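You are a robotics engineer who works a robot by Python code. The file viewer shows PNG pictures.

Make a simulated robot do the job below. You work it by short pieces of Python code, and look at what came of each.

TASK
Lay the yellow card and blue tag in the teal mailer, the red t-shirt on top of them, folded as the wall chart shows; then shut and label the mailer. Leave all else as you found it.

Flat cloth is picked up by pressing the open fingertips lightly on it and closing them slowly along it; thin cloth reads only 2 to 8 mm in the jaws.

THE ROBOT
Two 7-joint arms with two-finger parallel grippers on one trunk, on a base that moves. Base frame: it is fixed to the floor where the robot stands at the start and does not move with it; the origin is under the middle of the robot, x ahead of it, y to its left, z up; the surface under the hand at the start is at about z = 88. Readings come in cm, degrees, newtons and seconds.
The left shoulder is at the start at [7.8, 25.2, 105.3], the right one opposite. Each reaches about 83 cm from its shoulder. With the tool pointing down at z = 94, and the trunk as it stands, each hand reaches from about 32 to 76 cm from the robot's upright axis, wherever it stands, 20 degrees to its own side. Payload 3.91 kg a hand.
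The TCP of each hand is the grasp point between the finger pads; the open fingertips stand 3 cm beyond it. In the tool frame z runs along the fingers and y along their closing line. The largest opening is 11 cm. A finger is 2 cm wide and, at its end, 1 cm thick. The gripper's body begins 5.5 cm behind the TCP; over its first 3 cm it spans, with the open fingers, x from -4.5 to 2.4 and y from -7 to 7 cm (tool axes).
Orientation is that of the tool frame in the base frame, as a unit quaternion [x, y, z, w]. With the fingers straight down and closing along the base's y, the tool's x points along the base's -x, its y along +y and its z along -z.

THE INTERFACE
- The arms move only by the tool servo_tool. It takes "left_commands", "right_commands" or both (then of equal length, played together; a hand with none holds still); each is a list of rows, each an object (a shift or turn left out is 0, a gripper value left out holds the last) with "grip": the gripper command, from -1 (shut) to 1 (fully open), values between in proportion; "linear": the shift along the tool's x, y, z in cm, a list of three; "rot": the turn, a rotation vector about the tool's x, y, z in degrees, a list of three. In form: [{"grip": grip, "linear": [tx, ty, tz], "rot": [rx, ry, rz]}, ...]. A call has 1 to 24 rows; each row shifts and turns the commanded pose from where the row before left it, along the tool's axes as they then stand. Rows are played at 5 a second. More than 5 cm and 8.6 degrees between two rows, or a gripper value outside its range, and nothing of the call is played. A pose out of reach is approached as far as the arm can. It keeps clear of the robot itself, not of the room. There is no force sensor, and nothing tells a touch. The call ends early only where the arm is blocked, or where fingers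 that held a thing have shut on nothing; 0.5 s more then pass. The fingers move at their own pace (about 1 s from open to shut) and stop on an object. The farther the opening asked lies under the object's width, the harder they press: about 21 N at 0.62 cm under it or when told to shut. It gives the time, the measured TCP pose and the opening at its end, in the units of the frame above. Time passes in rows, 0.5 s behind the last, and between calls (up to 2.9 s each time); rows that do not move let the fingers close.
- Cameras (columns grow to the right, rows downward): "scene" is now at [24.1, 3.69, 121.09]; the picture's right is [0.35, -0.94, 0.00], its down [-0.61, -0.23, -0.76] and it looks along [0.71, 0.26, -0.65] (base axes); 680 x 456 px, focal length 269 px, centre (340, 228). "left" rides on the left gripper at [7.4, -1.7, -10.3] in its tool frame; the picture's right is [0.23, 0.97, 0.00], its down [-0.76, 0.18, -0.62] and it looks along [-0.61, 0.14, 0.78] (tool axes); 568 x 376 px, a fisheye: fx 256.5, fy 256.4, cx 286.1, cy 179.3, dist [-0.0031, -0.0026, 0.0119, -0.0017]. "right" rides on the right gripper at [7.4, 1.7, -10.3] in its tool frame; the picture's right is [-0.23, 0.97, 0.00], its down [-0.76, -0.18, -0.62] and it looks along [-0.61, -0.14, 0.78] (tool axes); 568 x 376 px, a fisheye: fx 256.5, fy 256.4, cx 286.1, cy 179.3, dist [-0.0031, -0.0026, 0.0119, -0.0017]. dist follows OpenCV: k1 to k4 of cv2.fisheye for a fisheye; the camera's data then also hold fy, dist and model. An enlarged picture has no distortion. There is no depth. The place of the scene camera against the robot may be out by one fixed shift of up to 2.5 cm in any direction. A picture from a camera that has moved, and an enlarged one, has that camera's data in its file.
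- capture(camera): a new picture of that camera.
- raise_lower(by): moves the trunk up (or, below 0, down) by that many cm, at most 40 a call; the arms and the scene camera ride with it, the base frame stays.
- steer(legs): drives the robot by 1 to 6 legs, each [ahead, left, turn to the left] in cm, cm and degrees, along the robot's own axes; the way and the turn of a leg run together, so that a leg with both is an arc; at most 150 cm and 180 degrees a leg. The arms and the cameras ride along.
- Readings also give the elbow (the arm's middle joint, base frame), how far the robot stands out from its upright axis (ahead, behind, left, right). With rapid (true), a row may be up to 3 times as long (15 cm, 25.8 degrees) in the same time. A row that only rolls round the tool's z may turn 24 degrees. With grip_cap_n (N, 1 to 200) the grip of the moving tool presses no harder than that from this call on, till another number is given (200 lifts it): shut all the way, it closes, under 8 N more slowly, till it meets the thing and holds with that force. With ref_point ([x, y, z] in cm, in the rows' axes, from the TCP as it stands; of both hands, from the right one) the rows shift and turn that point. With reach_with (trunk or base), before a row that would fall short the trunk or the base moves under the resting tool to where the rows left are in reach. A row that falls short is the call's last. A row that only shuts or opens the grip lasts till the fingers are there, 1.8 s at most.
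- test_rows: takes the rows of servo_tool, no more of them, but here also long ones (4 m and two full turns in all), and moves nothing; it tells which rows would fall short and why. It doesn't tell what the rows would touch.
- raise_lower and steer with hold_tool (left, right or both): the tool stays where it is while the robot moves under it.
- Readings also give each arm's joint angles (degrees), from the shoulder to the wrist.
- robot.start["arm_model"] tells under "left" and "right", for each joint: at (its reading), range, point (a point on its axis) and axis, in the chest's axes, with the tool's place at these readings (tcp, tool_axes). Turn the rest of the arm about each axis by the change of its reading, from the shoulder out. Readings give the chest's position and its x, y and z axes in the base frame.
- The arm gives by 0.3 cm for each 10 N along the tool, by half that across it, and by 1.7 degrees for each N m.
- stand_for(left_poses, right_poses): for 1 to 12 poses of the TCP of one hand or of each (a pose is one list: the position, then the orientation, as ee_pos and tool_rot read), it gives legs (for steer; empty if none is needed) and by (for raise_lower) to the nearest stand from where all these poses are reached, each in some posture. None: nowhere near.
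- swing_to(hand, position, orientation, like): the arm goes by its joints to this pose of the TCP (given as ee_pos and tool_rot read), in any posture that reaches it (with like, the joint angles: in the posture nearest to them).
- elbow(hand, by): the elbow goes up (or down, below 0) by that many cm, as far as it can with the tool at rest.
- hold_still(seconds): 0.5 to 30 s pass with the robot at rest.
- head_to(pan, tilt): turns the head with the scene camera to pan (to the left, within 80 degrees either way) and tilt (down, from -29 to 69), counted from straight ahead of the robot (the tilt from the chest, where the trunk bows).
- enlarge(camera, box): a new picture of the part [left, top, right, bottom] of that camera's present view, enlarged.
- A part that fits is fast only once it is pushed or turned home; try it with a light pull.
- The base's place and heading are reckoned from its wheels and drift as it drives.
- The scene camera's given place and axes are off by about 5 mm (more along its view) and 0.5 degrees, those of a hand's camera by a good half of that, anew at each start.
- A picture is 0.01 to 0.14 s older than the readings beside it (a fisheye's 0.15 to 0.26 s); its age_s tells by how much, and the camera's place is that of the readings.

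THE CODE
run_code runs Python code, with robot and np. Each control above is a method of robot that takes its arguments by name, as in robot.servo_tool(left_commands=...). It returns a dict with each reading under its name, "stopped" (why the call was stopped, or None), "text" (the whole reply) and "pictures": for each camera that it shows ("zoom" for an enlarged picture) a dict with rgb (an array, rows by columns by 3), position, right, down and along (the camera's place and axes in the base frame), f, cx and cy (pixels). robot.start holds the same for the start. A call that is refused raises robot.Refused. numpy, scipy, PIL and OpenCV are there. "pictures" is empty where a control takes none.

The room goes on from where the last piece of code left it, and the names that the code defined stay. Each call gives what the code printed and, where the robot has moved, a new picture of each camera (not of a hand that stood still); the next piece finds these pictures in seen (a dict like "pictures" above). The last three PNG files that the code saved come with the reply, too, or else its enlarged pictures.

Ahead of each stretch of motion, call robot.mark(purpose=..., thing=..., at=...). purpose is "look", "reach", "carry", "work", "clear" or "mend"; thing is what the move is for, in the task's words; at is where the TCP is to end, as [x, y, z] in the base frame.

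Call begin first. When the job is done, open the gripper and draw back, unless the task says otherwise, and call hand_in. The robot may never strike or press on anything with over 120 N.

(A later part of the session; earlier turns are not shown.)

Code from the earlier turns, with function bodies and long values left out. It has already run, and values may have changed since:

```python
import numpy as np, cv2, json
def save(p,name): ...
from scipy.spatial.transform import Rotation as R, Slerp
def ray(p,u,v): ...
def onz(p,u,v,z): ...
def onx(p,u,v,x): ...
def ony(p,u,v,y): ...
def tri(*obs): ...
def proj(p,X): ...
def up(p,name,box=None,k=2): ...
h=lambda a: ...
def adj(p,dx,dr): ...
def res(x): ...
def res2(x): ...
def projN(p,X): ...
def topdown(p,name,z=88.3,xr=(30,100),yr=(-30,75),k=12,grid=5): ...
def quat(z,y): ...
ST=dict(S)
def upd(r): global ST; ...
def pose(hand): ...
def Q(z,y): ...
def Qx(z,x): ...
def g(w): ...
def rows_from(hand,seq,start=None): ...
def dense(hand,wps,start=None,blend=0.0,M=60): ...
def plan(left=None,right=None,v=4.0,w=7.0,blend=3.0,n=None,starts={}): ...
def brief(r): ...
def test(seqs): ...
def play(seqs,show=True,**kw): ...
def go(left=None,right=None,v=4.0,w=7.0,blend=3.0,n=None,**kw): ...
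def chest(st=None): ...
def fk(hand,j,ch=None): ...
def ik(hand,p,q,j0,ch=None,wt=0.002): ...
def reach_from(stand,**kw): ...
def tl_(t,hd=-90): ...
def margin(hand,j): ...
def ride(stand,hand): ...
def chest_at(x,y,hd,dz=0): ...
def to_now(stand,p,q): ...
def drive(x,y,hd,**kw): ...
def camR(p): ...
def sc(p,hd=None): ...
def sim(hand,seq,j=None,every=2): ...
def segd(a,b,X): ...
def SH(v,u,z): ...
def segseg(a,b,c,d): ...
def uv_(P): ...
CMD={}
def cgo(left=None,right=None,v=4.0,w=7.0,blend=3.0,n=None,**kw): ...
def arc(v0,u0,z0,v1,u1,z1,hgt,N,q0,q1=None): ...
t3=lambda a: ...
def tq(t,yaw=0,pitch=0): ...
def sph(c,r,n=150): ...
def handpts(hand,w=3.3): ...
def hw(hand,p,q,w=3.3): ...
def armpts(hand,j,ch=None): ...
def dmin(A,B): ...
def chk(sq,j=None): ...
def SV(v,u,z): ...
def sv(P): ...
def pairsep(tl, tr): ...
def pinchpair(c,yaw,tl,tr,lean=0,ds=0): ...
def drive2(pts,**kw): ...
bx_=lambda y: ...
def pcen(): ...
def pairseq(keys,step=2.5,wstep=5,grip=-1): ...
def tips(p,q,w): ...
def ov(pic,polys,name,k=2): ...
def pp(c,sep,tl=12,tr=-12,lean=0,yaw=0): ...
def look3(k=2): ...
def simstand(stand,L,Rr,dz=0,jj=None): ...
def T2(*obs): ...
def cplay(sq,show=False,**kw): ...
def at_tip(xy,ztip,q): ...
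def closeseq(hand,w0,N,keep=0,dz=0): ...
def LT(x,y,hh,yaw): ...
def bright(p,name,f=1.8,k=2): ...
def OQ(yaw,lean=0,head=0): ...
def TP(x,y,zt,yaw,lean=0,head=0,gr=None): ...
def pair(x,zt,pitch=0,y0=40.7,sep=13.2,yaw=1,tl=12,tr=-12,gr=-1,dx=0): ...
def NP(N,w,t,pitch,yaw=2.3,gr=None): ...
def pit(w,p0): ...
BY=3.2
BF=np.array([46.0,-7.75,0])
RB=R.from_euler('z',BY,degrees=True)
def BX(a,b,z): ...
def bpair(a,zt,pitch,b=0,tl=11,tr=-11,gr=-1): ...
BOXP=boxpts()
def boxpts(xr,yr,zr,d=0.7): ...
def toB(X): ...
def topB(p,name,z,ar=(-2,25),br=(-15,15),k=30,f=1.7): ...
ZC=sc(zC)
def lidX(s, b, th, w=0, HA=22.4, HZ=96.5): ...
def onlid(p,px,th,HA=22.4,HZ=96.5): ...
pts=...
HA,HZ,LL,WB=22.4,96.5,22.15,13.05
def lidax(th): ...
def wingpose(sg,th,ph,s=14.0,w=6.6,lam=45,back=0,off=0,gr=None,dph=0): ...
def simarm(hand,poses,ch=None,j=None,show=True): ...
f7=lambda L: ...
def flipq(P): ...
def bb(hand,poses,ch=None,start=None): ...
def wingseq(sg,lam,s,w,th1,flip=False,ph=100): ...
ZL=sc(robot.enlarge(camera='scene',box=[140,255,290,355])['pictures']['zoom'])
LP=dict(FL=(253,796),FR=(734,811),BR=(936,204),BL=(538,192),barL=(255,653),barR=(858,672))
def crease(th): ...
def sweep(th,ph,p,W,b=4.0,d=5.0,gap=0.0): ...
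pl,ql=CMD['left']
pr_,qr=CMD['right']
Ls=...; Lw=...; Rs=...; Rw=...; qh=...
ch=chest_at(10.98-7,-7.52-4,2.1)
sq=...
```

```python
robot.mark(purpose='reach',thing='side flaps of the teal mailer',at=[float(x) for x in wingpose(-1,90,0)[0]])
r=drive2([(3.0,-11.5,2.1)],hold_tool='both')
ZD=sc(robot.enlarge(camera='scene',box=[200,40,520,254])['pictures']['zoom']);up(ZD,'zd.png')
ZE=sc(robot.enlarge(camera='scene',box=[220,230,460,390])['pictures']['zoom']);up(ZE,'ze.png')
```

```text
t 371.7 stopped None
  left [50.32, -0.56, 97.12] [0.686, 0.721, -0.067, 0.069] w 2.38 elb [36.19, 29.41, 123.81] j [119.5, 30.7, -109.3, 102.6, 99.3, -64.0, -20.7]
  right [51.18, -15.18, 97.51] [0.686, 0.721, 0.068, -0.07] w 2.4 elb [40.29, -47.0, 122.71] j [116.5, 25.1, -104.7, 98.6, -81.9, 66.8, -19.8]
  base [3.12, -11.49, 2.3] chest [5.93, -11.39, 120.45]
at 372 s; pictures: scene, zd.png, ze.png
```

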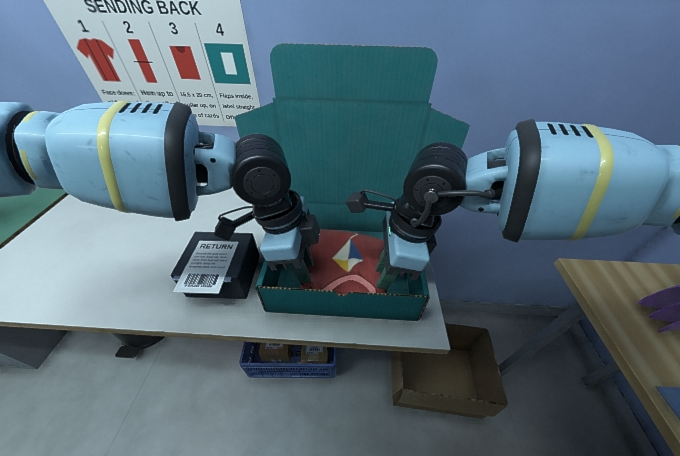

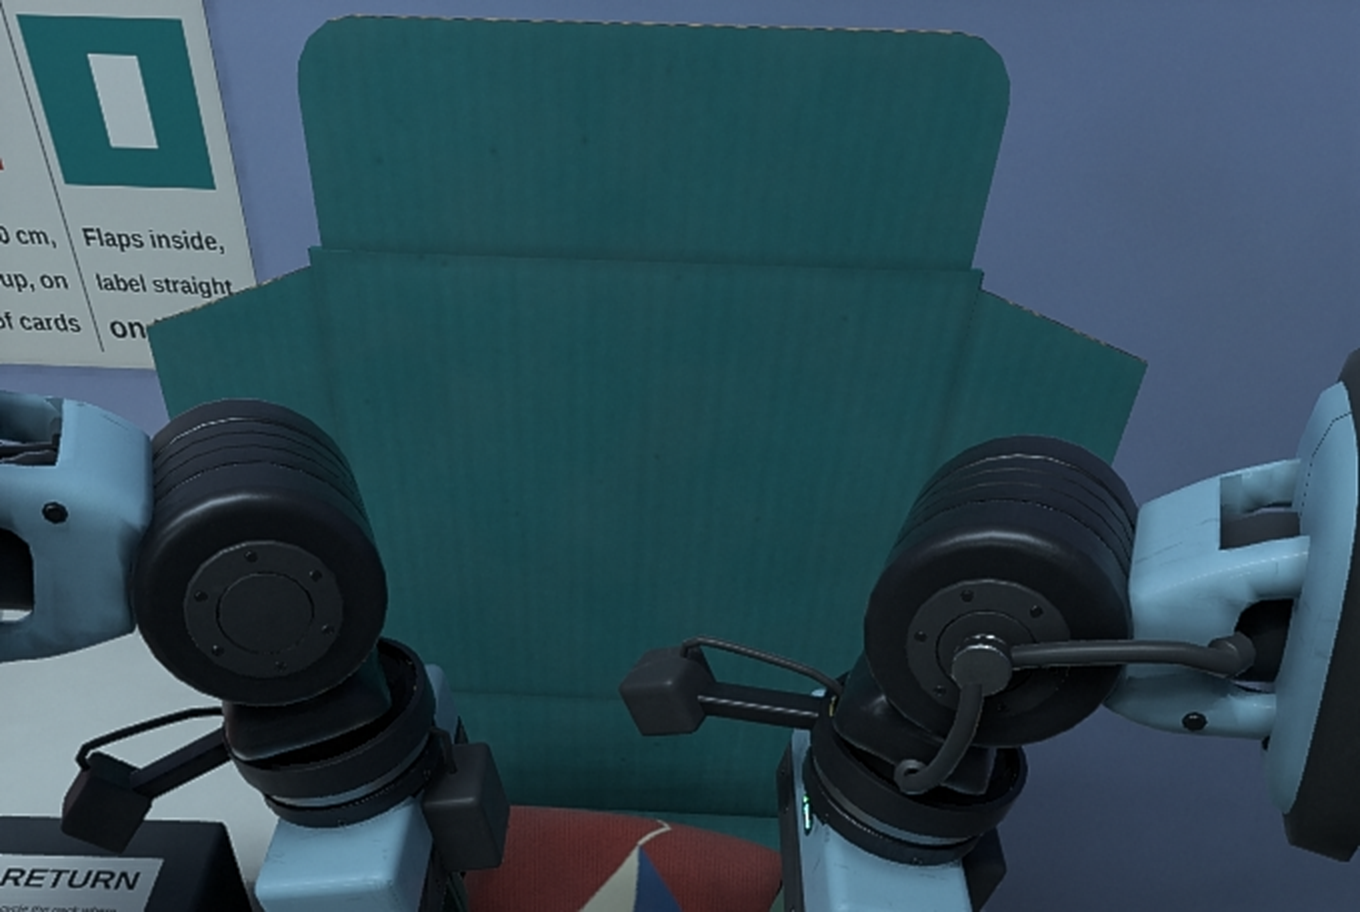

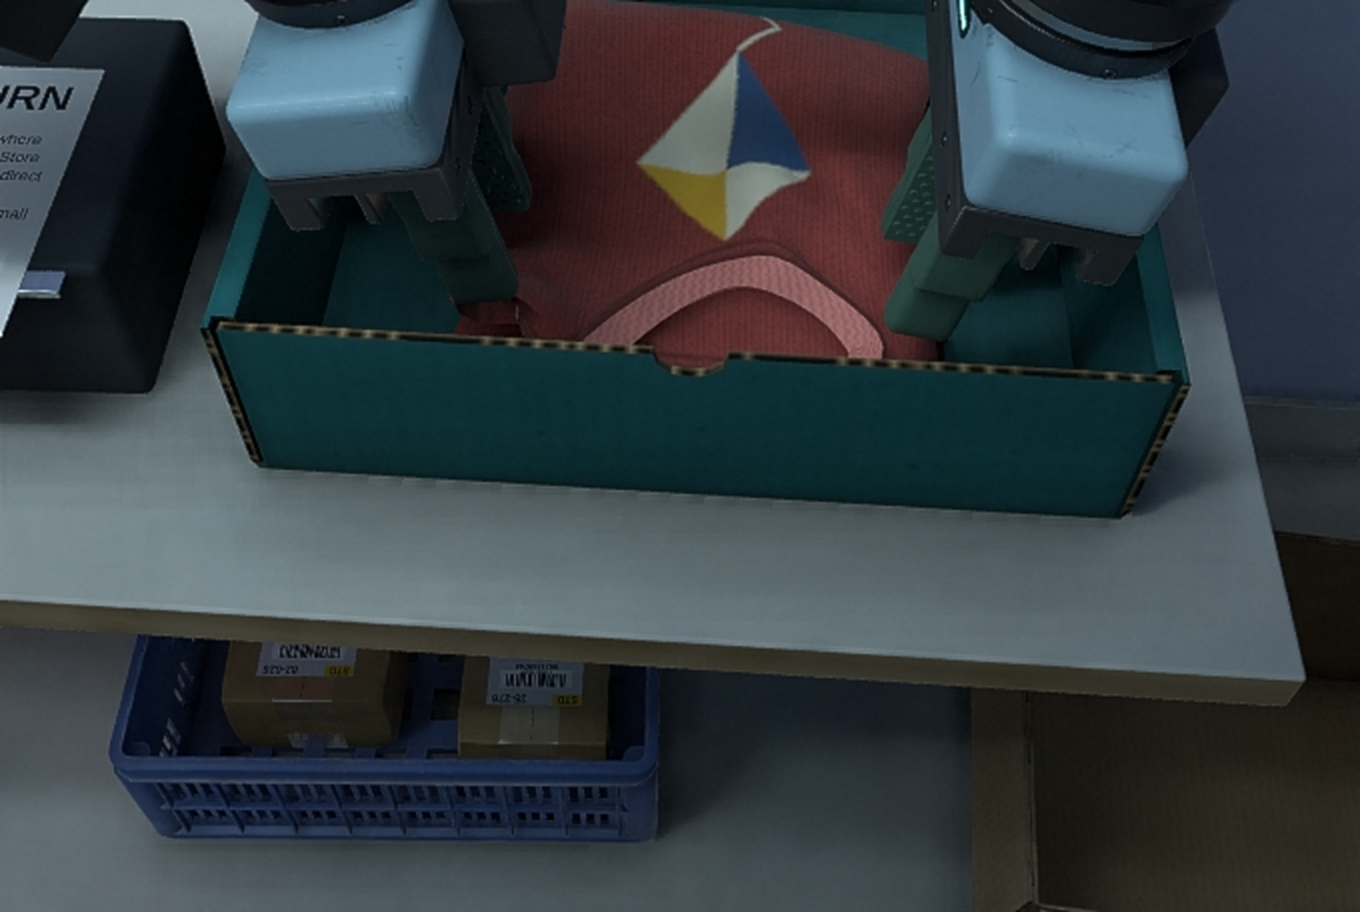

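```python
p2=dict(tl=(309,247),tr=(983,270),wrl=(310,265),wrr=(980,289),wtl=(147,326),wtr=(1147,363),ftl=(352,16),ftr=(958,33))
print({k:onlid(ZD,v,90).tolist() for k,v in p2.items()})
for k in('tl','tr','wtl','wtr'):
    X,e=T2((ZC,pts[k]),(ZD,p2[k]));print(k,toB(X),e)
print('front wall top',toB(onz(ZE,*h((218,326)),96.5)),toB(onz(ZE,*h((1176,379)),96.5)),'outer',toB(onz(ZE,*h((203,329)),96.5)),toB(onz(ZE,*h((1190,385)),96.5)),'bottom',toB(onz(ZE,*h((258,466)),88.2)),toB(onz(ZE,*h((1122,517)),88.2)))
def lidpts(th,pw=(0,0),pf=0,st=0.7):
    S,N=lidax(th);H=np.array([HA,0,HZ]);B=np.array([0,1.,0]);o={}
    o['lid']=np.array([H+s*S+b*B for s in np.linspace(0,LL,32) for b in np.linspace(-13.15,13.15,38)])
    f=np.radians(pf);U=S*np.cos(f)+N*np.sin(f)
    o['flap']=np.array([H+LL*S+d*U+b*B for d in np.linspace(0,7.7,12) for b in np.linspace(-12.7,12.7,37)])
    for sg,ph in zip((1,-1),pw):
        f=np.radians(ph);W=sg*B*np.cos(f)+N*np.sin(f)
        o['w%d'%sg]=np.array([H+sg*WB*B+s*S+w*W for w in np.linspace(0,7.5,11) for s in np.linspace(1.5,21.45-0.355*w,28)])
    return {k:RB.apply(v)+BF for k,v in o.items()}
def clr(sq,obs,W=None):
    J={k:np.array(ST[k+'_joint angles']) for k in sq}
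    for k in sq:
        o=[]
        for p,q,gr in sq[k]:
            J[k],e=ik(k,p,q,J[k],wt=0.01);w=(gr+1)*5.5 if gr is not None else 3
            o.append(round(float(dmin(np.vstack([hw(k,p,q,w),armpts(k,J[k])]),obs)),1))
        print(k,o,J[k].round())
LW=lambda *a,**k:flipq(wingpose(1,*a,s=16.5,w=6.6,lam=20,**k))
RW=lambda *a,**k:wingpose(-1,*a,**k)
pl,ql=pose('left');pr_,qr=pose('right')
Lp=[(pl+[0.5,0.5,6],ql,g(2.4)),(BX(14,19,117),tq(16,BY,0),g(4)),LW(90,0,back=7.5,gr=g(4.5))]
Rp=[(pr_+[0.5,-0.5,6],qr,g(2.4)),(BX(14,-23,113),tq(-35,BY,0),g(4)),RW(90,0,back=7,gr=g(4.5))]
sq=plan(Lp,Rp,v=4.5,w=7.5,blend=4)
OB=np.vstack(list(lidpts(90).values())+[BOXP]);clr(sq,OB);test(sq)
```

```text
{'tl': [22.25, 13.24], 'tr': [22.25, -13.01], 'wrl': [21.57, 13.31], 'wrr': [21.54, -13.07], 'wtl': [18.89, 20.6], 'wtr': [18.87, -20.42], 'ftl': [29.92, 10.47], 'ftr': [29.91, -10.27]}
tl [ 21.04  12.84 119.22] [0.0, 0.0]
tr [ 21.76 -12.83 118.97] [0.01, 0.01]
wtl [ 21.55  20.21 115.74] [0.01, 0.01]
wtr [ 21.57 -20.07 115.71] [0.01, 0.01]
front wall top [-0.07 13.94 96.5 ] [ -0.01 -13.87  96.5 ] outer [-0.2  14.35 96.5 ] [ -0.18 -14.24  96.5 ] bottom [-0.1  14.28 88.2 ] [ -0.06 -14.1   88.2 ]
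left [2.3, 4.9, 7.4, 6.2, 4.3, 3.2, 2.8, 1.1, 3.0] [129.  22. -97.  33. 119. -99. -73.]
right [2.4, 4.9, 6.4, 6.2, 4.3, 4.0, 2.7, 0.9, 2.6] [116.  26. -83.  34. -50.  92. -77.]
TEST 9 rows: every row is in reach
at 372 s; pictures: scene
```

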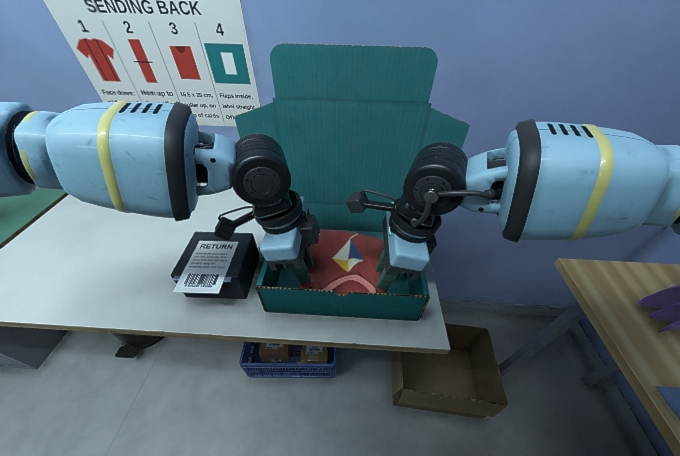

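```python
Lp=[(pl+[0.5,0.5,6],ql,g(2.4)),LW(90,0,back=9.5,off=5.5,gr=g(4.5)),LW(90,0,back=8,gr=g(4.5))]
Rp=[(pr_+[0.5,-0.5,6],qr,g(2.4)),RW(90,0,back=9,off=5.5,gr=g(4.5)),RW(90,0,back=7.3,gr=g(4.5))]
sq=plan(Lp,Rp,v=4.0,w=7.0,blend=3)
clr(sq,OB);test(sq)
robot.mark(purpose='reach',thing='side flaps of the teal mailer',at=[float(x) for x in RW(90,0)[0]])
r=cplay(sq,show=True);P=look3()
```

```text
left [2.3, 4.2, 6.9, 7.1, 5.4, 3.8, 3.7, 4.2, 3.6, 3.1, 3.4] [ 129.   21.  -97.   32.  119. -100.  -73.]
right [2.3, 4.4, 6.2, 7.1, 5.5, 3.8, 4.4, 3.7, 2.7, 1.9, 2.7] [116.  25. -83.  34. -50.  93. -78.]
TEST 11 rows: every row is in reach
 left at [ 67.01  15.87 120.56] err [-0.11  0.02  0.04] 0.2 w 4.45 | right at [ 69.72 -31.28 115.7 ] err [-0.03 -0.01  0.04] 0.3 w 4.51 |
t 374.4 stopped None
  left [67.01, 15.87, 120.56] [0.677, 0.715, -0.121, 0.127] w 4.45 elb [37.19, 24.01, 129.7] j [127.9, 21.0, -93.8, 31.5, 116.8, -100.9, -73.2]
  right [69.72, -31.28, 115.7] [0.634, 0.672, 0.261, -0.28] w 4.51 elb [40.3, -46.61, 123.69] j [116.1, 24.5, -81.5, 31.9, -51.6, 93.7, -78.1]
  base [3.1, -11.5, 2.3] chest [5.85, -11.45, 120.53]
at 374 s; pictures: scene, right, left, s.png, l.png, r.png
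```

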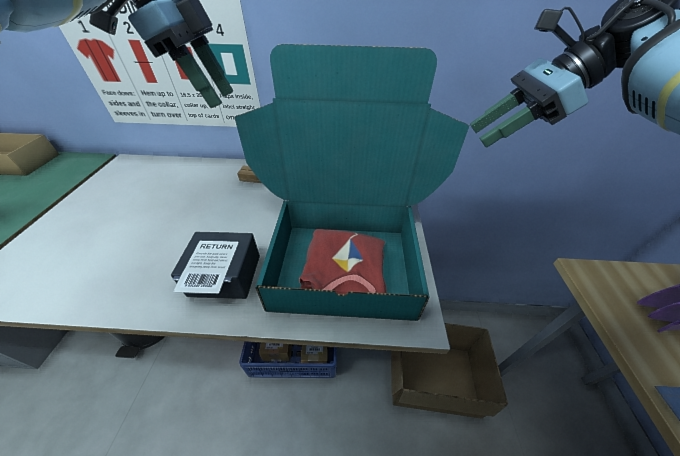

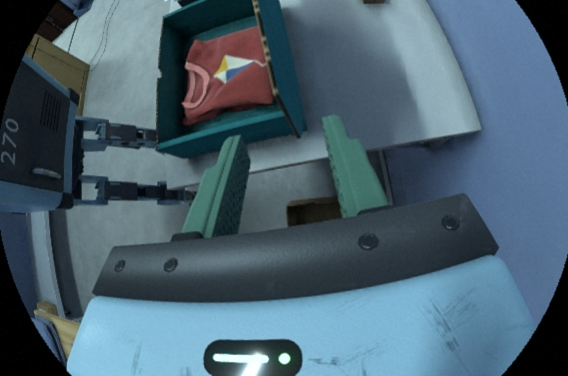

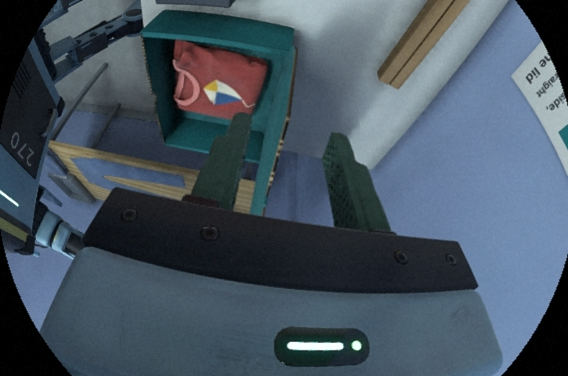

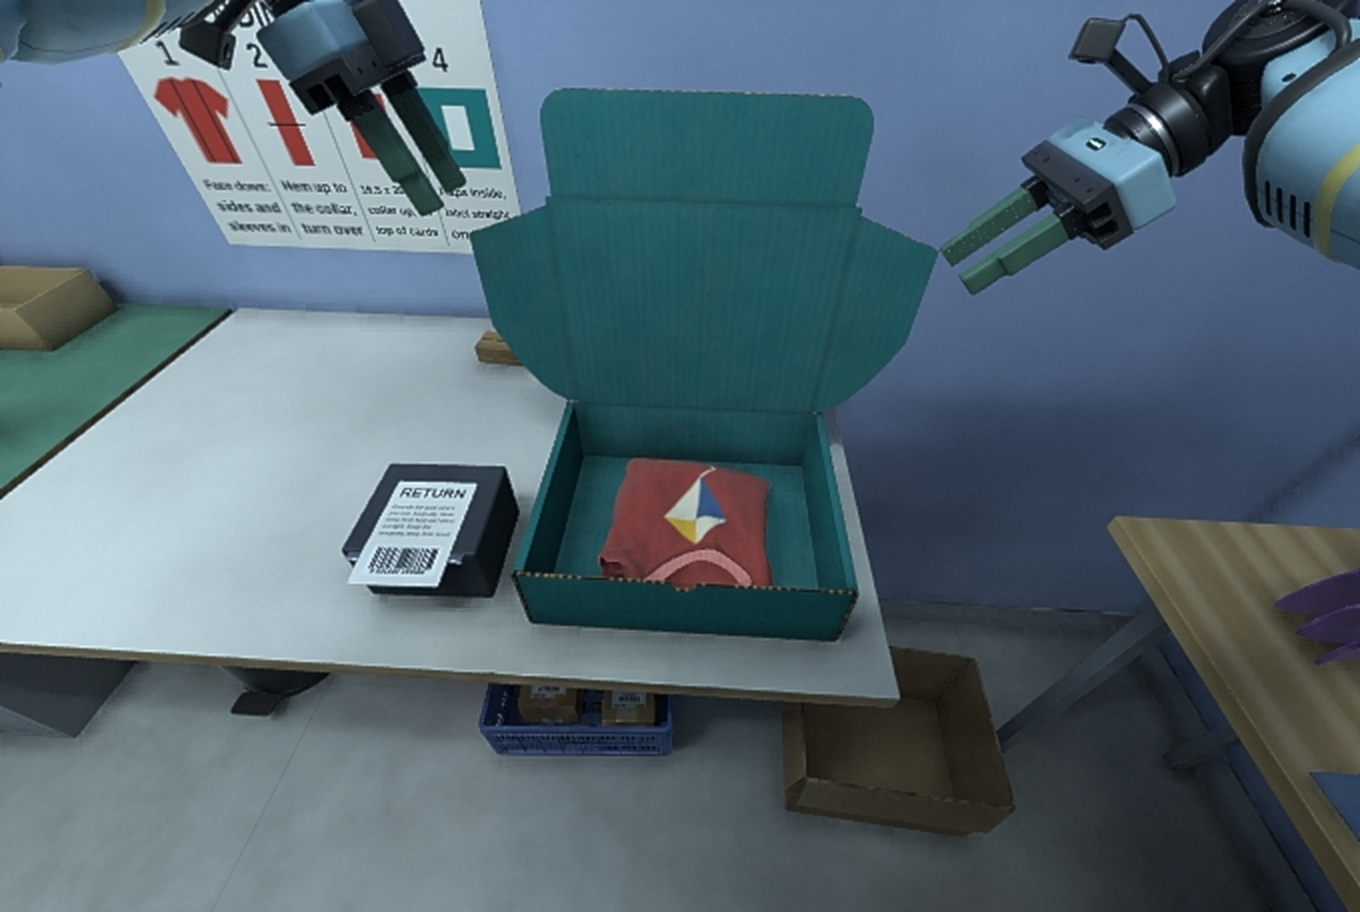

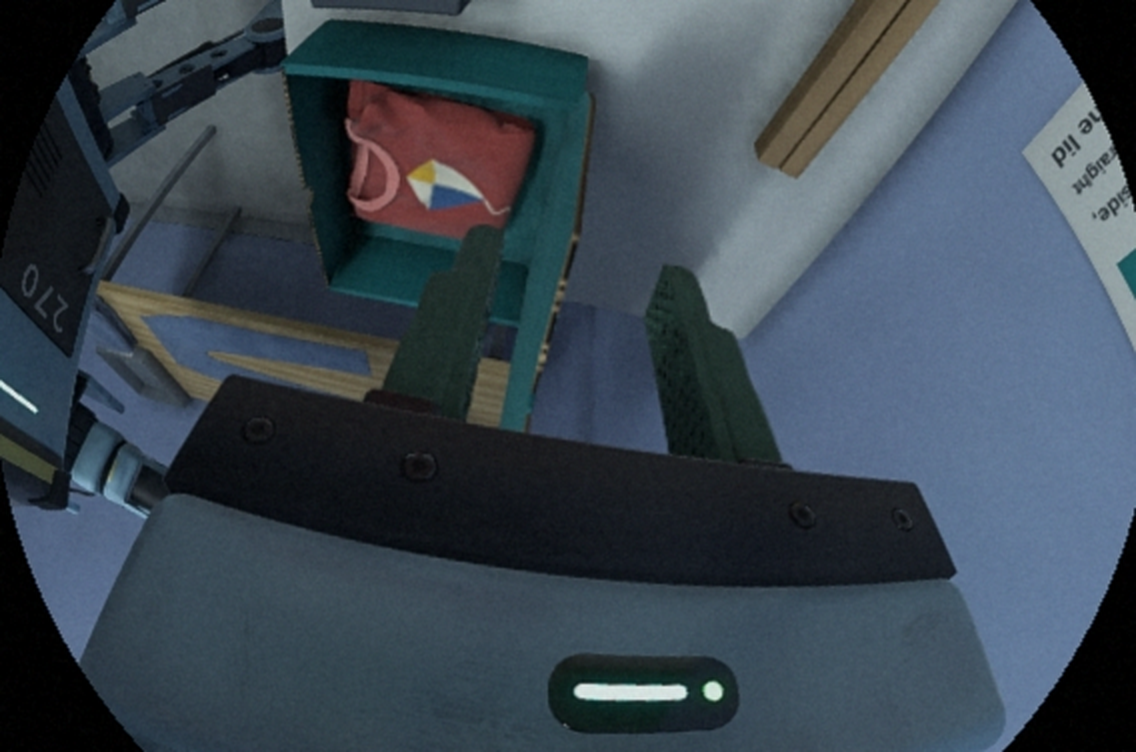

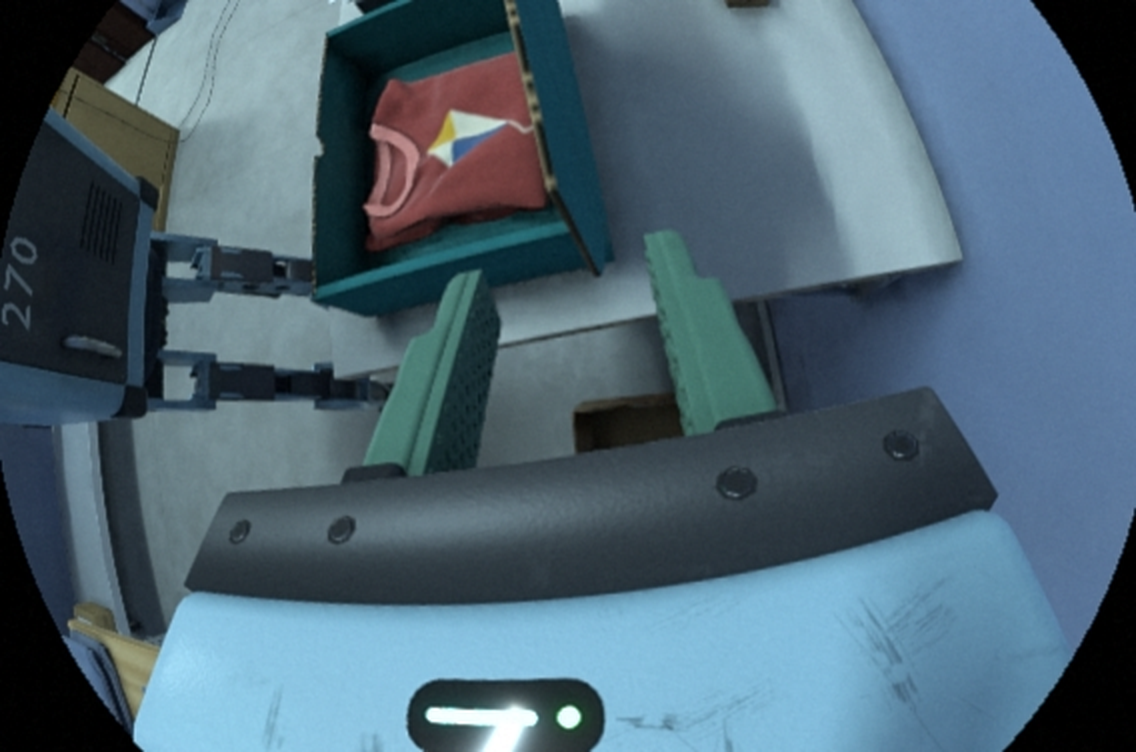

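```python
S1=sc(P['scene'])
ZF=sc(robot.enlarge(camera='scene',box=[220,80,520,280])['pictures']['zoom']);up(ZF,'zf.png')
def outline(th,pw=(0,0),pf=0):
    S,N=lidax(th);H=np.array([HA,0,HZ]);B=np.array([0,1.,0]);o=[]
    def dn(Ps):
        Ps=np.array(Ps);Q_=np.vstack([np.linspace(a,b,8) for a,b in zip(Ps,np.roll(Ps,-1,0))]);return RB.apply(Q_)+BF
    o.append(dn([H+13.15*B,H+13.15*B+LL*S,H-13.15*B+LL*S,H-13.15*B]))
    f=np.radians(pf);U=S*np.cos(f)+N*np.sin(f);C=H+LL*S
    o.append(dn([C+12.7*B,C+12.7*B+5.4*U,C+10.4*B+7.7*U,C-10.4*B+7.7*U,C-12.7*B+5.4*U,C-12.7*B]))
    for sg,ph in zip((1,-1),pw):
        f=np.radians(ph);W=sg*B*np.cos(f)+N*np.sin(f);O=H+sg*WB*B
        o.append(dn([O+21.5*S,O+18.85*S+7.45*W,O+7.8*S+7.45*W,O+2.6*S+4*W,O+0.4*S]))
    o.append(dn([[0.15,13.9,96.5],[0.15,-13.9,96.5],[22.4,-13.9,96.5],[22.4,13.9,96.5]]))
    return o
ZLh=robot.enlarge(camera='left',box=[130,0,400,230])['pictures']['zoom'];ZRh=robot.enlarge(camera='right',box=[140,0,400,200])['pictures']['zoom']
ov(ZLh,outline(90),'ol.png');ov(ZRh,outline(90),'or.png');ov(ZF,outline(90),'zf.png')
```

```text
at 374 s; pictures: ol.png, or.png, zf.png
```

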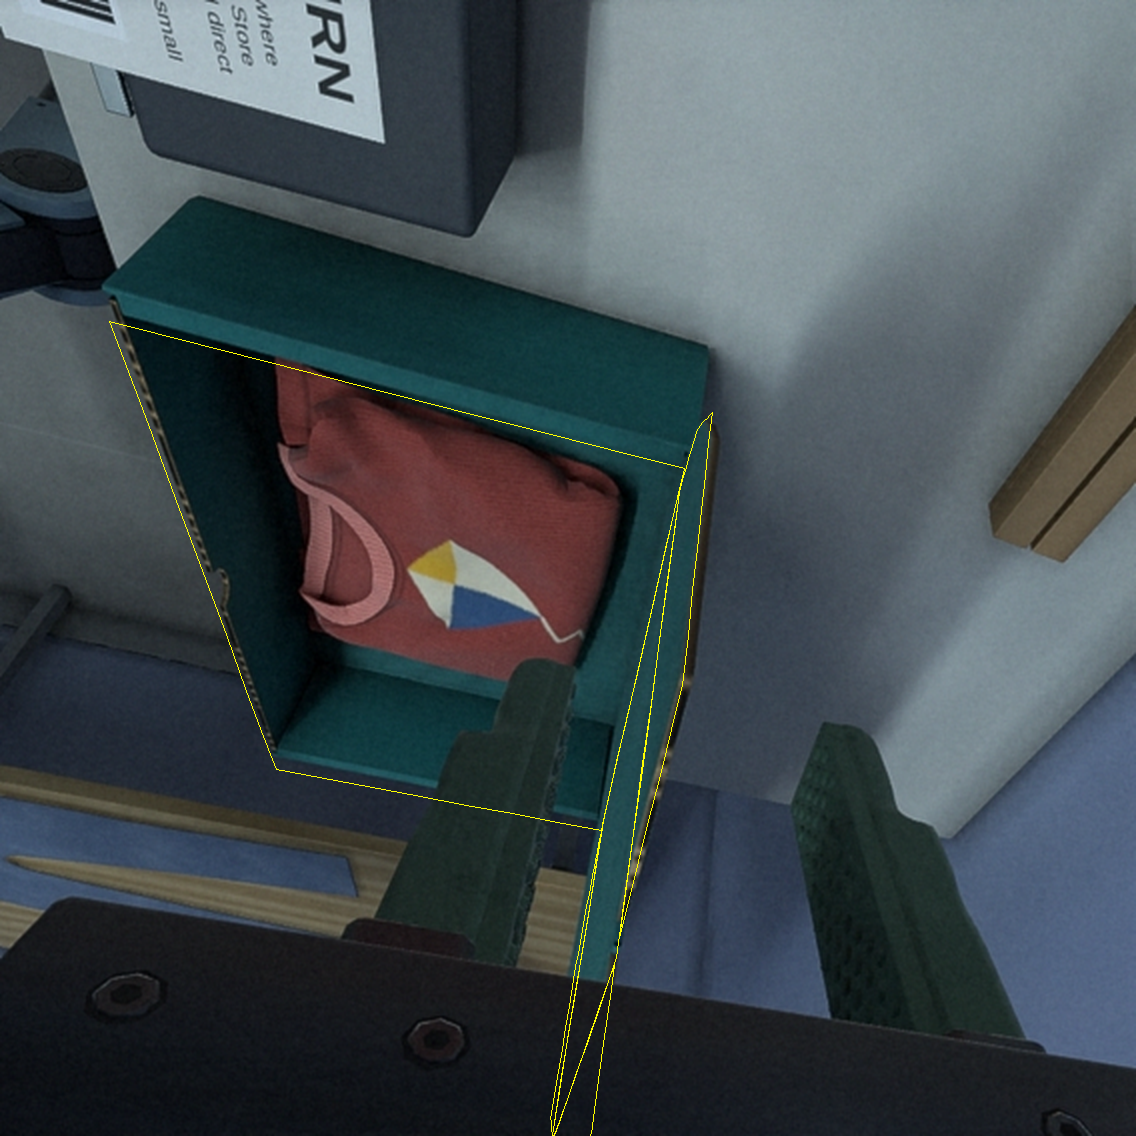

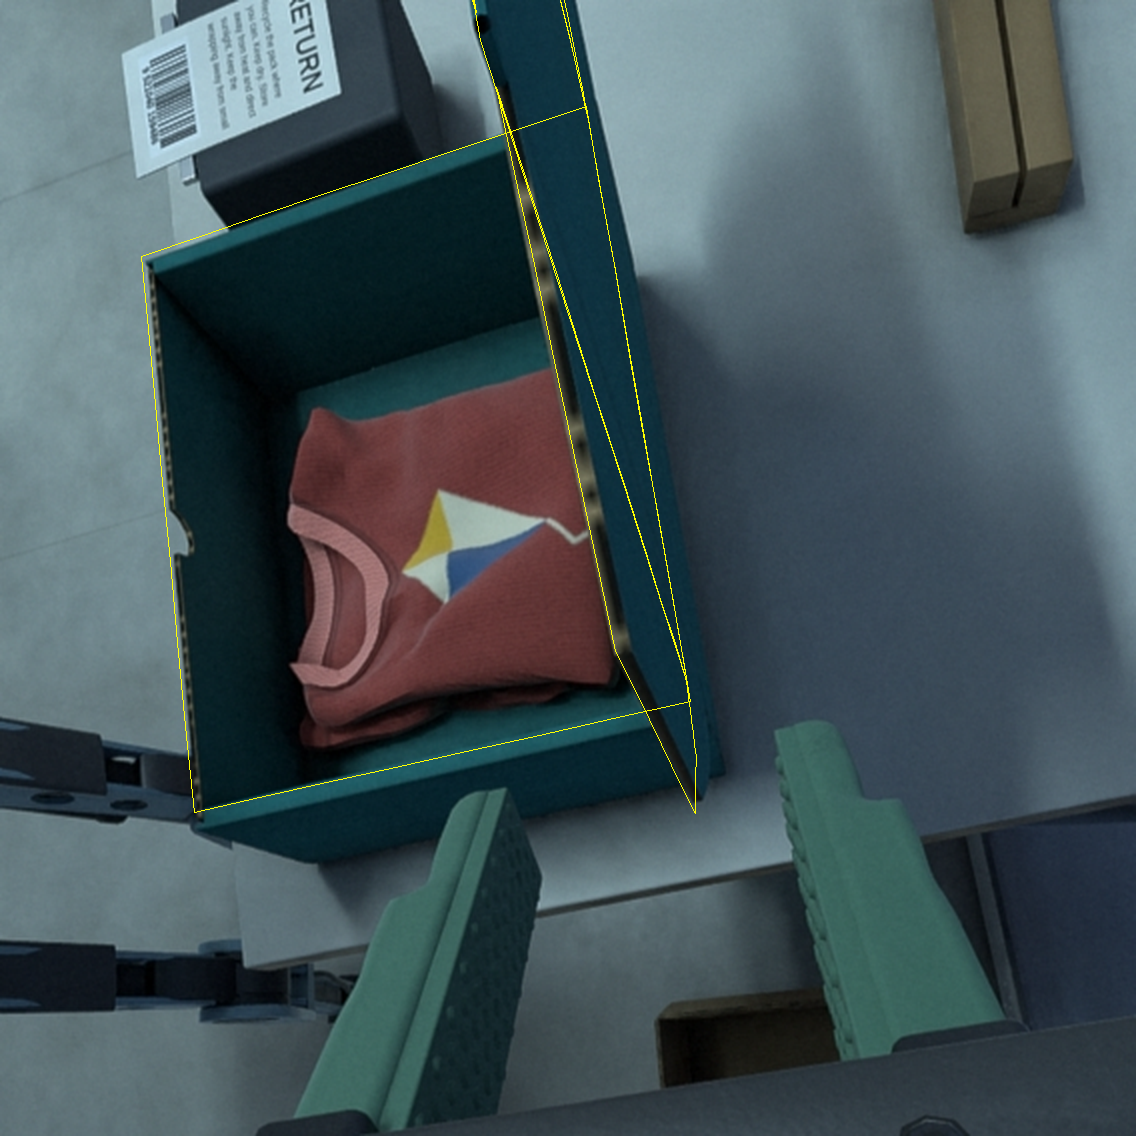

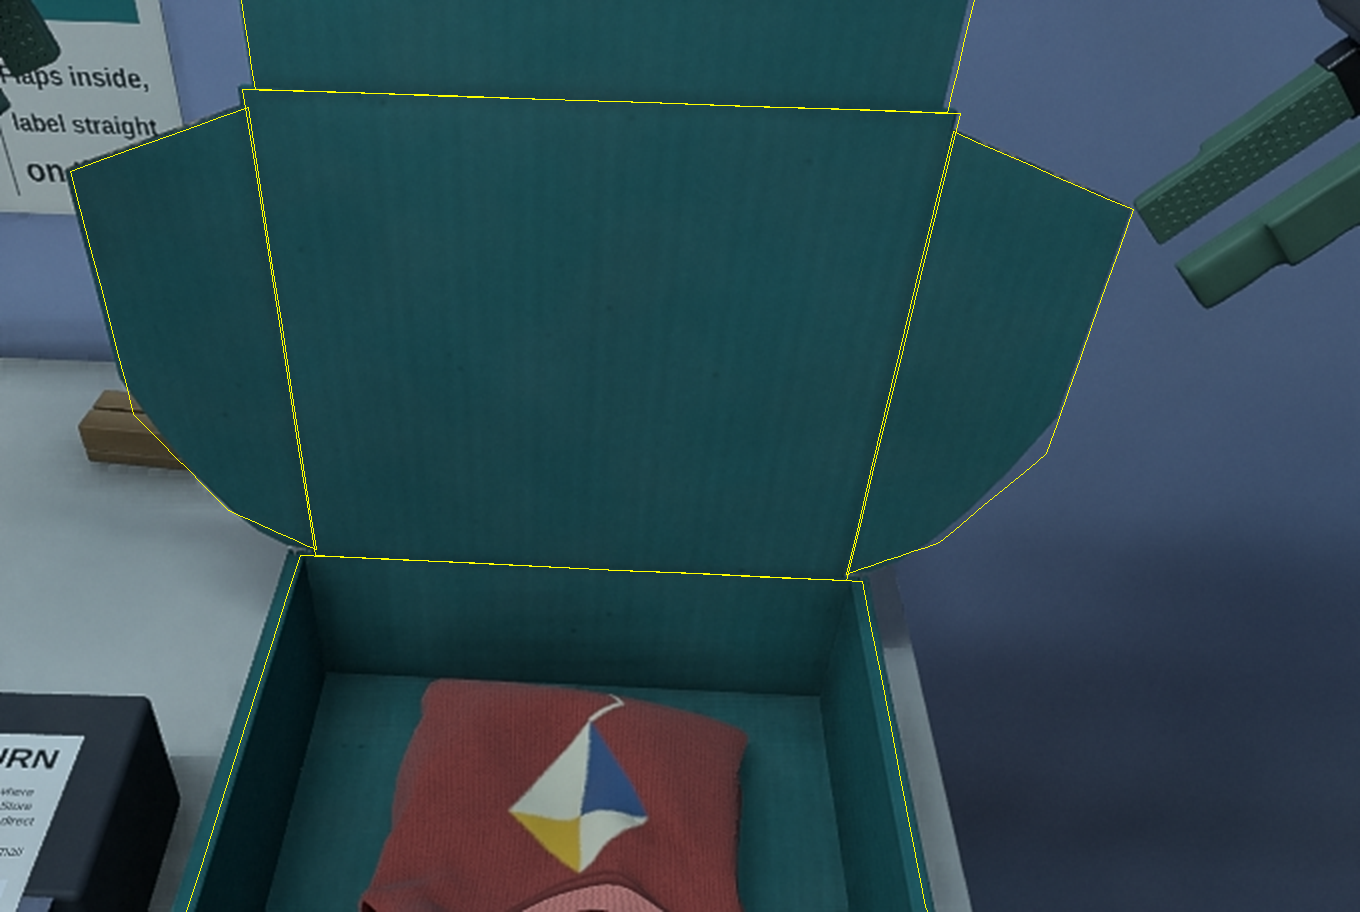

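```python
F={'kiteR':((450,627),(443,603),(647,820)),'kiteC':((455,585),(449,553),(581,818)),'kiteL':((452,541),(439,490),(510,810)),'kiteTail':((540,617),(546,520),(590,721)),'kiteB':((408,569),(403,572),(581,871))}
for k,(a,b,c) in F.items():
    X,e=T2((ZLh,a),(ZRh,b),(ZF,c));print(k,toB(X),e)
for k,o in {'farR':((ZRh,(614,682)),(ZF,(746,740))),'farL':((ZLh,(620,492)),(ZF,(428,683))),'nearL':((ZRh,(316,408)),(ZF,(360,903))),'collarR':((ZLh,(301,597)),(ZRh,(291,664))),'collarL':((ZLh,(279,446)),(ZRh,(289,515)))}.items():
    X,e=T2(*o);print(k,toB(X),e)
print('nearR',toB(onz(ZRh,*h((303,745)),89.5)))
ZG=sc(robot.enlarge(camera='scene',box=[280,215,410,302])['pictures']['zoom']);bright(ZG,'zg.png',1.5)
bright(robot.enlarge(camera='right',box=[170,15,290,125])['pictures']['zoom'],'zh.png',1.6)
```

```text
kiteR [10.9  -3.67 90.84] [0.28, 0.2, 0.31]
kiteC [11.28 -0.69 90.29] [0.25, 0.15, 0.28]
kiteL [11.29  2.62 90.6 ] [0.25, 0.14, 0.27]
kiteTail [16.62 -0.9  91.17] [0.34, 0.14, 0.31]
kiteB [ 8.49 -0.76 89.86] [0.35, 0.16, 0.36]
farR [18.38 -9.   88.92] [0.01, 0.01]
farL [19.96  7.65 90.09] [0.22, 0.22]
nearL [ 5.49  8.46 91.28] [0.1, 0.1]
collarR [ 1.56 -4.4  89.86] [0.05, 0.05]
collarL [ 1.82  4.85 88.77] [0.02, 0.02]
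nearR [ 1.56 -8.79 89.5 ]
at 374 s; pictures: zg.png, zh.png
```

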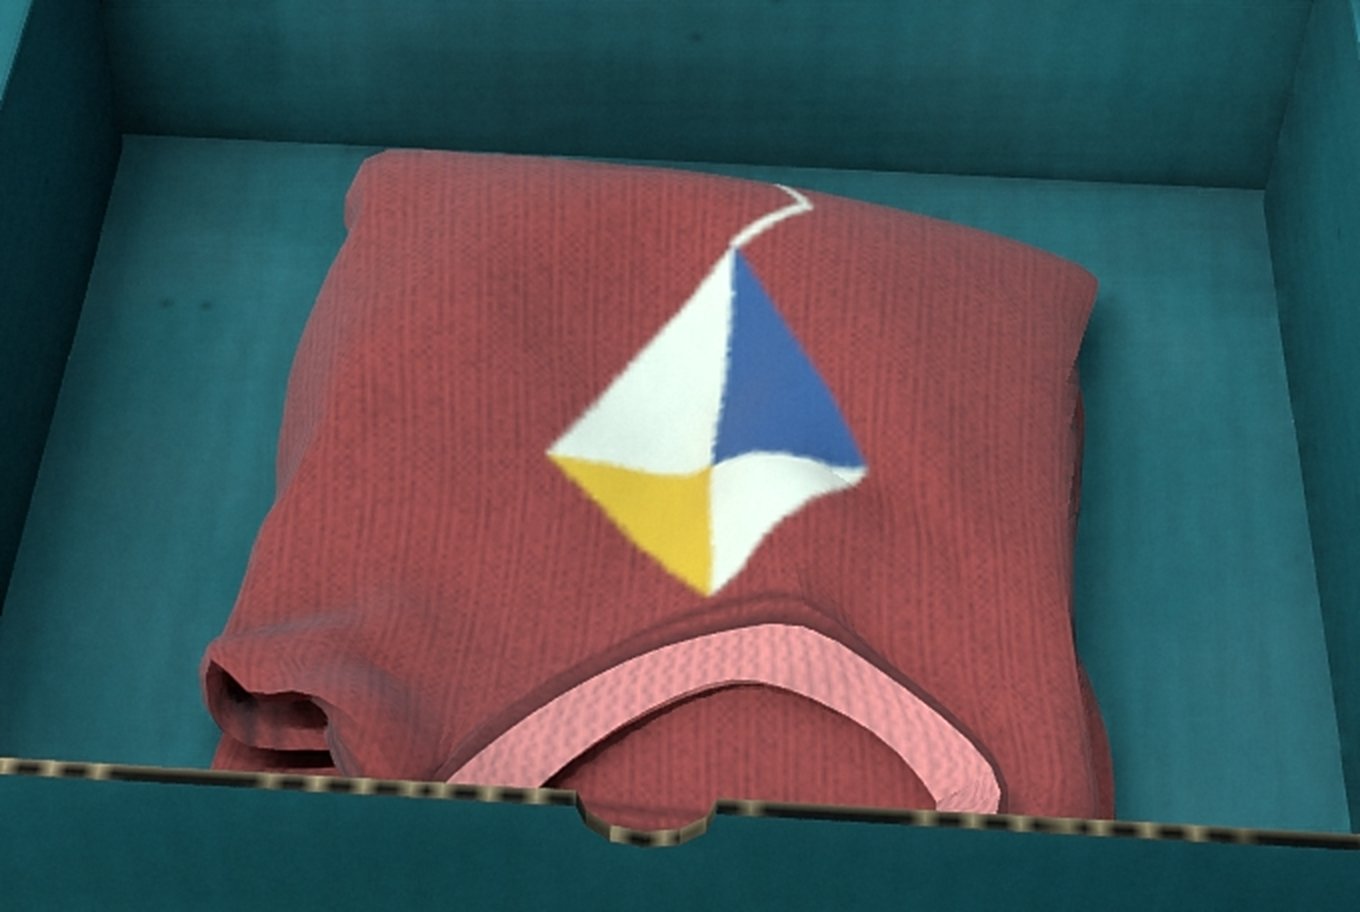

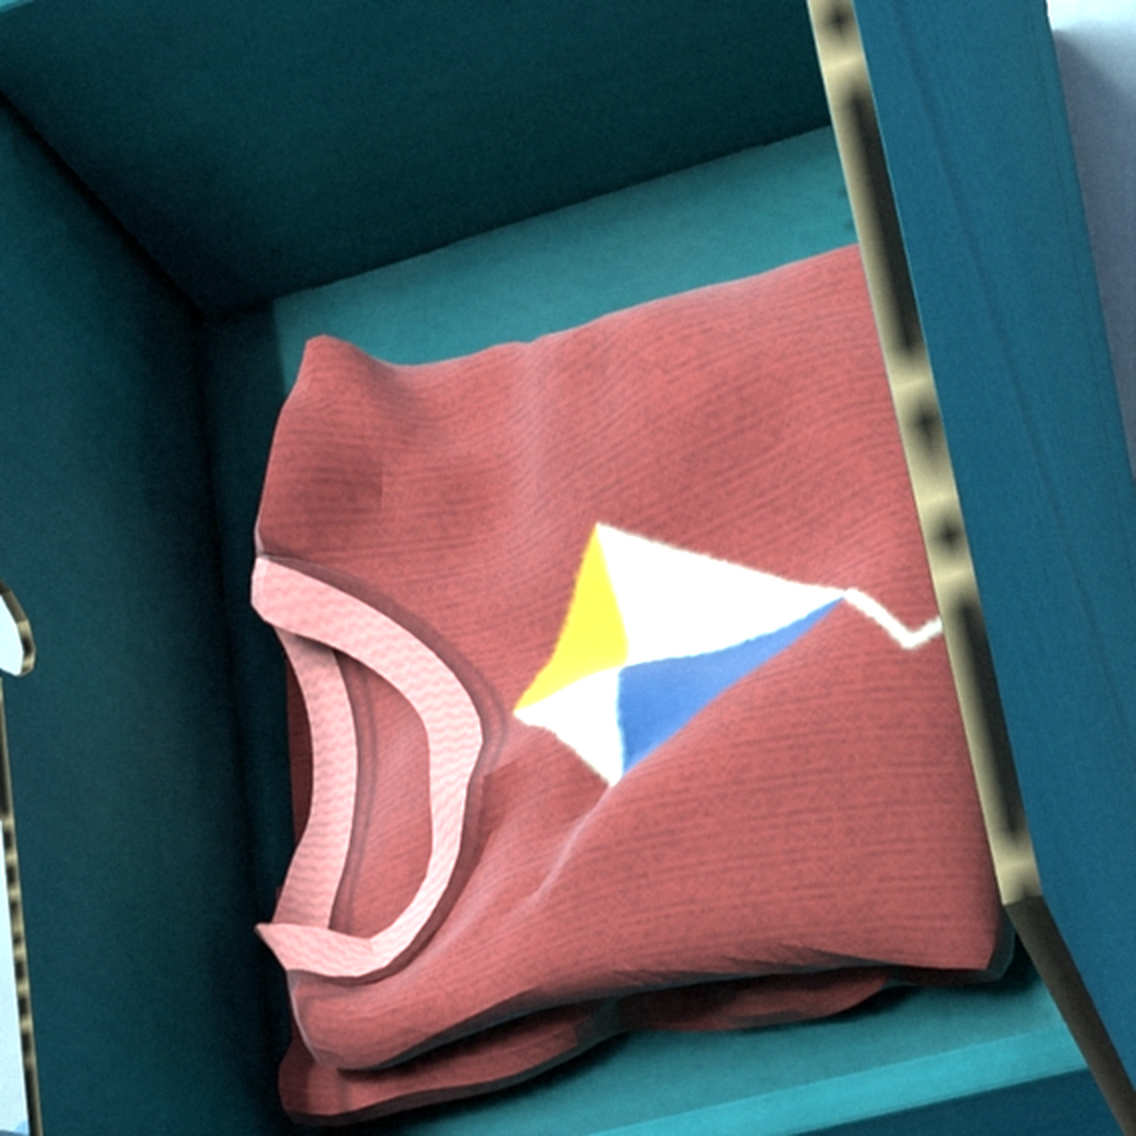

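```python
print(toB(T2((ZLh,(688,683)),(ZF,(68,170)))[0]),toB(T2((ZRh,(701,797)),(ZF,(1133,209)))[0]))
DL=RB.apply([0.1,0.3,0]);DR=RB.apply([-0.05,0.1,0])
def LW(*a,**k): p,q,gr=flipq(wingpose(1,*a,s=16.5,w=6.6,lam=20,**k));return (p+DL,q,gr)
def RW(*a,**k): p,q,gr=wingpose(-1,*a,**k);return (p+DR,q,gr)
sq=plan([LW(90,0,back=3,gr=g(3.2)),LW(90,0,gr=g(2.0))],[RW(90,0,back=3,gr=g(3.2)),RW(90,0,gr=g(2.0))],v=2.2,starts=dict(CMD))
sq['left']+=[LW(90,0,gr=g(1.2)),LW(90,0,gr=-1)];sq['right']+=[RW(90,0,gr=g(1.2)),RW(90,0,gr=-1)]
r=cplay(sq,grip_cap_n=14);print(r['text'][:200])
```

```text
[ 22.51  20.59 115.33] [ 23.74 -22.09 114.4 ]
 left at [ 67.24  13.41 113.04] err [-0.11 -0.01  0.04] 0.3 w 0.26 | right at [ 69.34 -25.97 110.49] err [-0.07  0.05 -0.01] 0.4 w 0.27 |
time_s: 377.3
left_ee_pos: [67.24, 13.41, 113.04]
left_tool_rot: [0.675, 0.717, -0.12, 0.127]
left_grip_width: 0.26
left_joint angles: [123.0, 25.7, -97.1, 45.9, 118.1, -89.7, -67.3]
left_elbow: [37.1
at 377 s; pictures: scene, right, left
```

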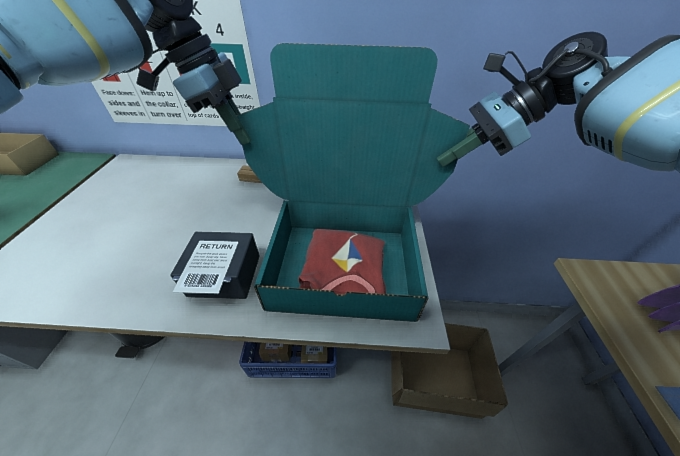

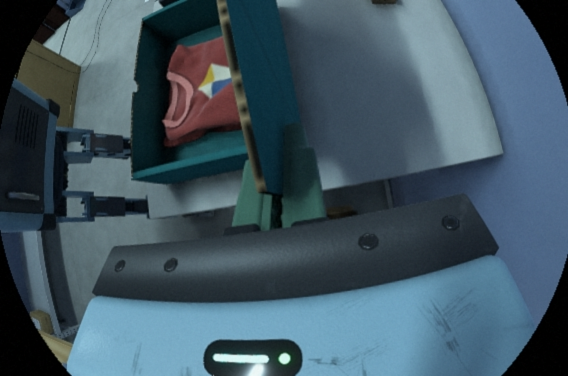

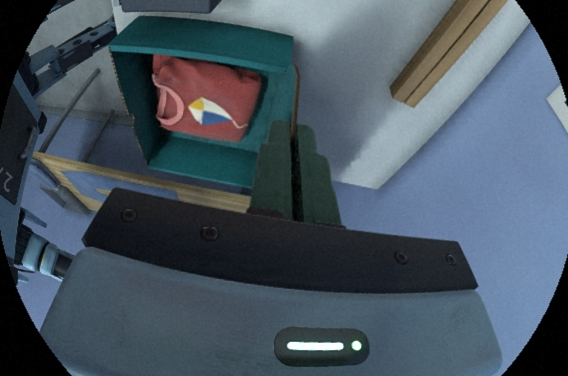

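```python
def ease(N,a=1.5):
    u=np.arange(1,N+1)/N;a=a/N;vm=1/(1-a)
    return np.where(u<a,vm*u*u/(2*a),np.where(u>1-a,1-vm*(1-u)**2/(2*a),vm*(u-a/2)))
fs=100*ease(15)
sq={'left':[LW(90,f,gr=-1) for f in fs],'right':[RW(90,f,gr=-1) for f in fs]}
ts=90-40*ease(8)
full={'left':sq['left']+[LW(t,100,gr=-1) for t in ts],'right':sq['right']+[RW(t,100,gr=-1) for t in ts]}
test(full);chk(full)
robot.mark(purpose='work',thing='side flaps of the teal mailer',at=[float(x) for x in RW(90,100)[0]])
r=cplay(sq,show=True)
```

```text
TEST 23 rows: every row is in reach
clear [34.5, 33.8, 32.9, 31.8, 30.4, 28.3, 26.0, 23.7, 21.4, 19.3, 17.2, 14.9, 12.4, 9.7, 8.7, 8.7, 8.7, 8.7, 8.7, 8.7, 8.7, 8.7, 8.7]
{'left': array([ 133.,   30., -125.,  132.,   31.,  -83.,  129.]), 'right': array([ 129.,    6., -139.,  122., -164.,  103.,  150.])}
 left at [ 61.24   5.28 113.05] err [-0.05 -0.05  0.05] 0.3 w 0.31 | right at [ 62.44 -18.63 110.63] err [-0.04  0.02  0.13] 0.4 w 0.27 |
t 380.7 stopped None
  left [61.24, 5.28, 113.05] [-0.111, 0.978, 0.021, 0.173] w 0.31 elb [34.09, 26.31, 134.69] j [140.8, 24.8, -116.3, 88.0, 99.5, -72.6, 69.7]
  right [62.44, -18.63, 110.63] [0.922, -0.053, 0.383, 0.02] w 0.27 elb [39.09, -45.79, 129.99] j [130.4, 22.8, -107.8, 101.9, -119.6, 75.7, 94.2]
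  base [3.11, -11.5, 2.3] chest [5.9, -11.45, 120.43]
at 381 s; pictures: scene, right, left
```

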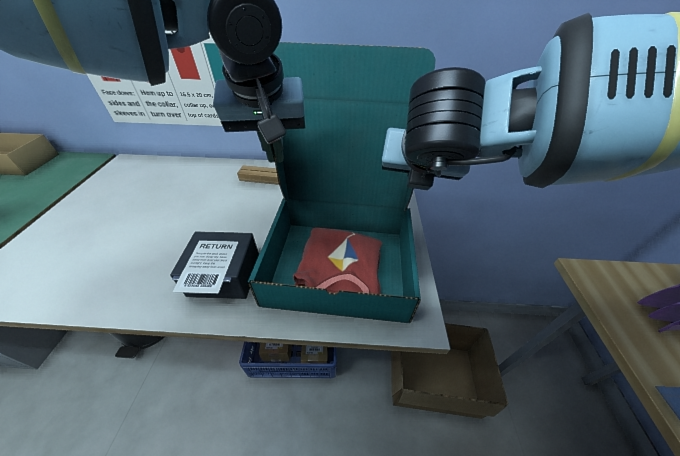

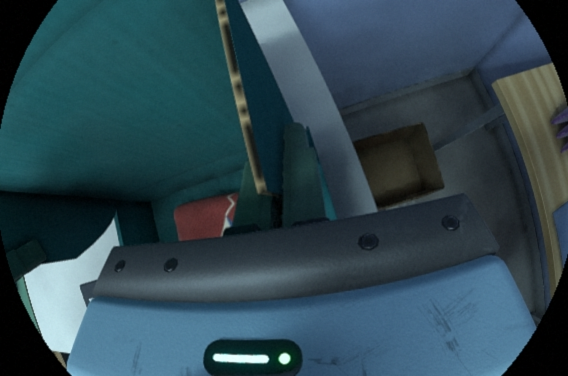

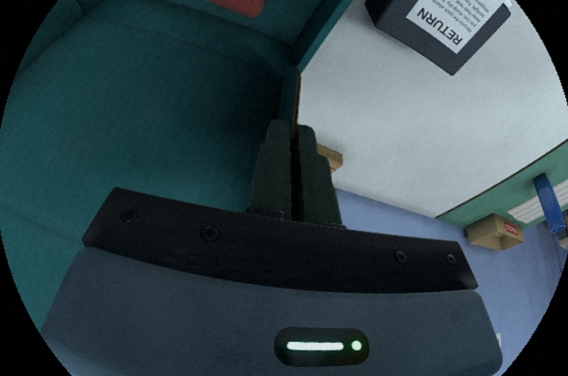

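```python
ZH=sc(robot.enlarge(camera='scene',box=[215,170,455,330])['pictures']['zoom']);bright(ZH,'zh.png',1.5)
ZI=sc(robot.enlarge(camera='scene',box=[200,30,500,230])['pictures']['zoom']);bright(ZI,'zi.png',1.5)
bright(robot.enlarge(camera='left',box=[200,0,400,170])['pictures']['zoom'],'zl.png',2.2)
```

```text
at 381 s; pictures: zh.png, zi.png, zl.png
```

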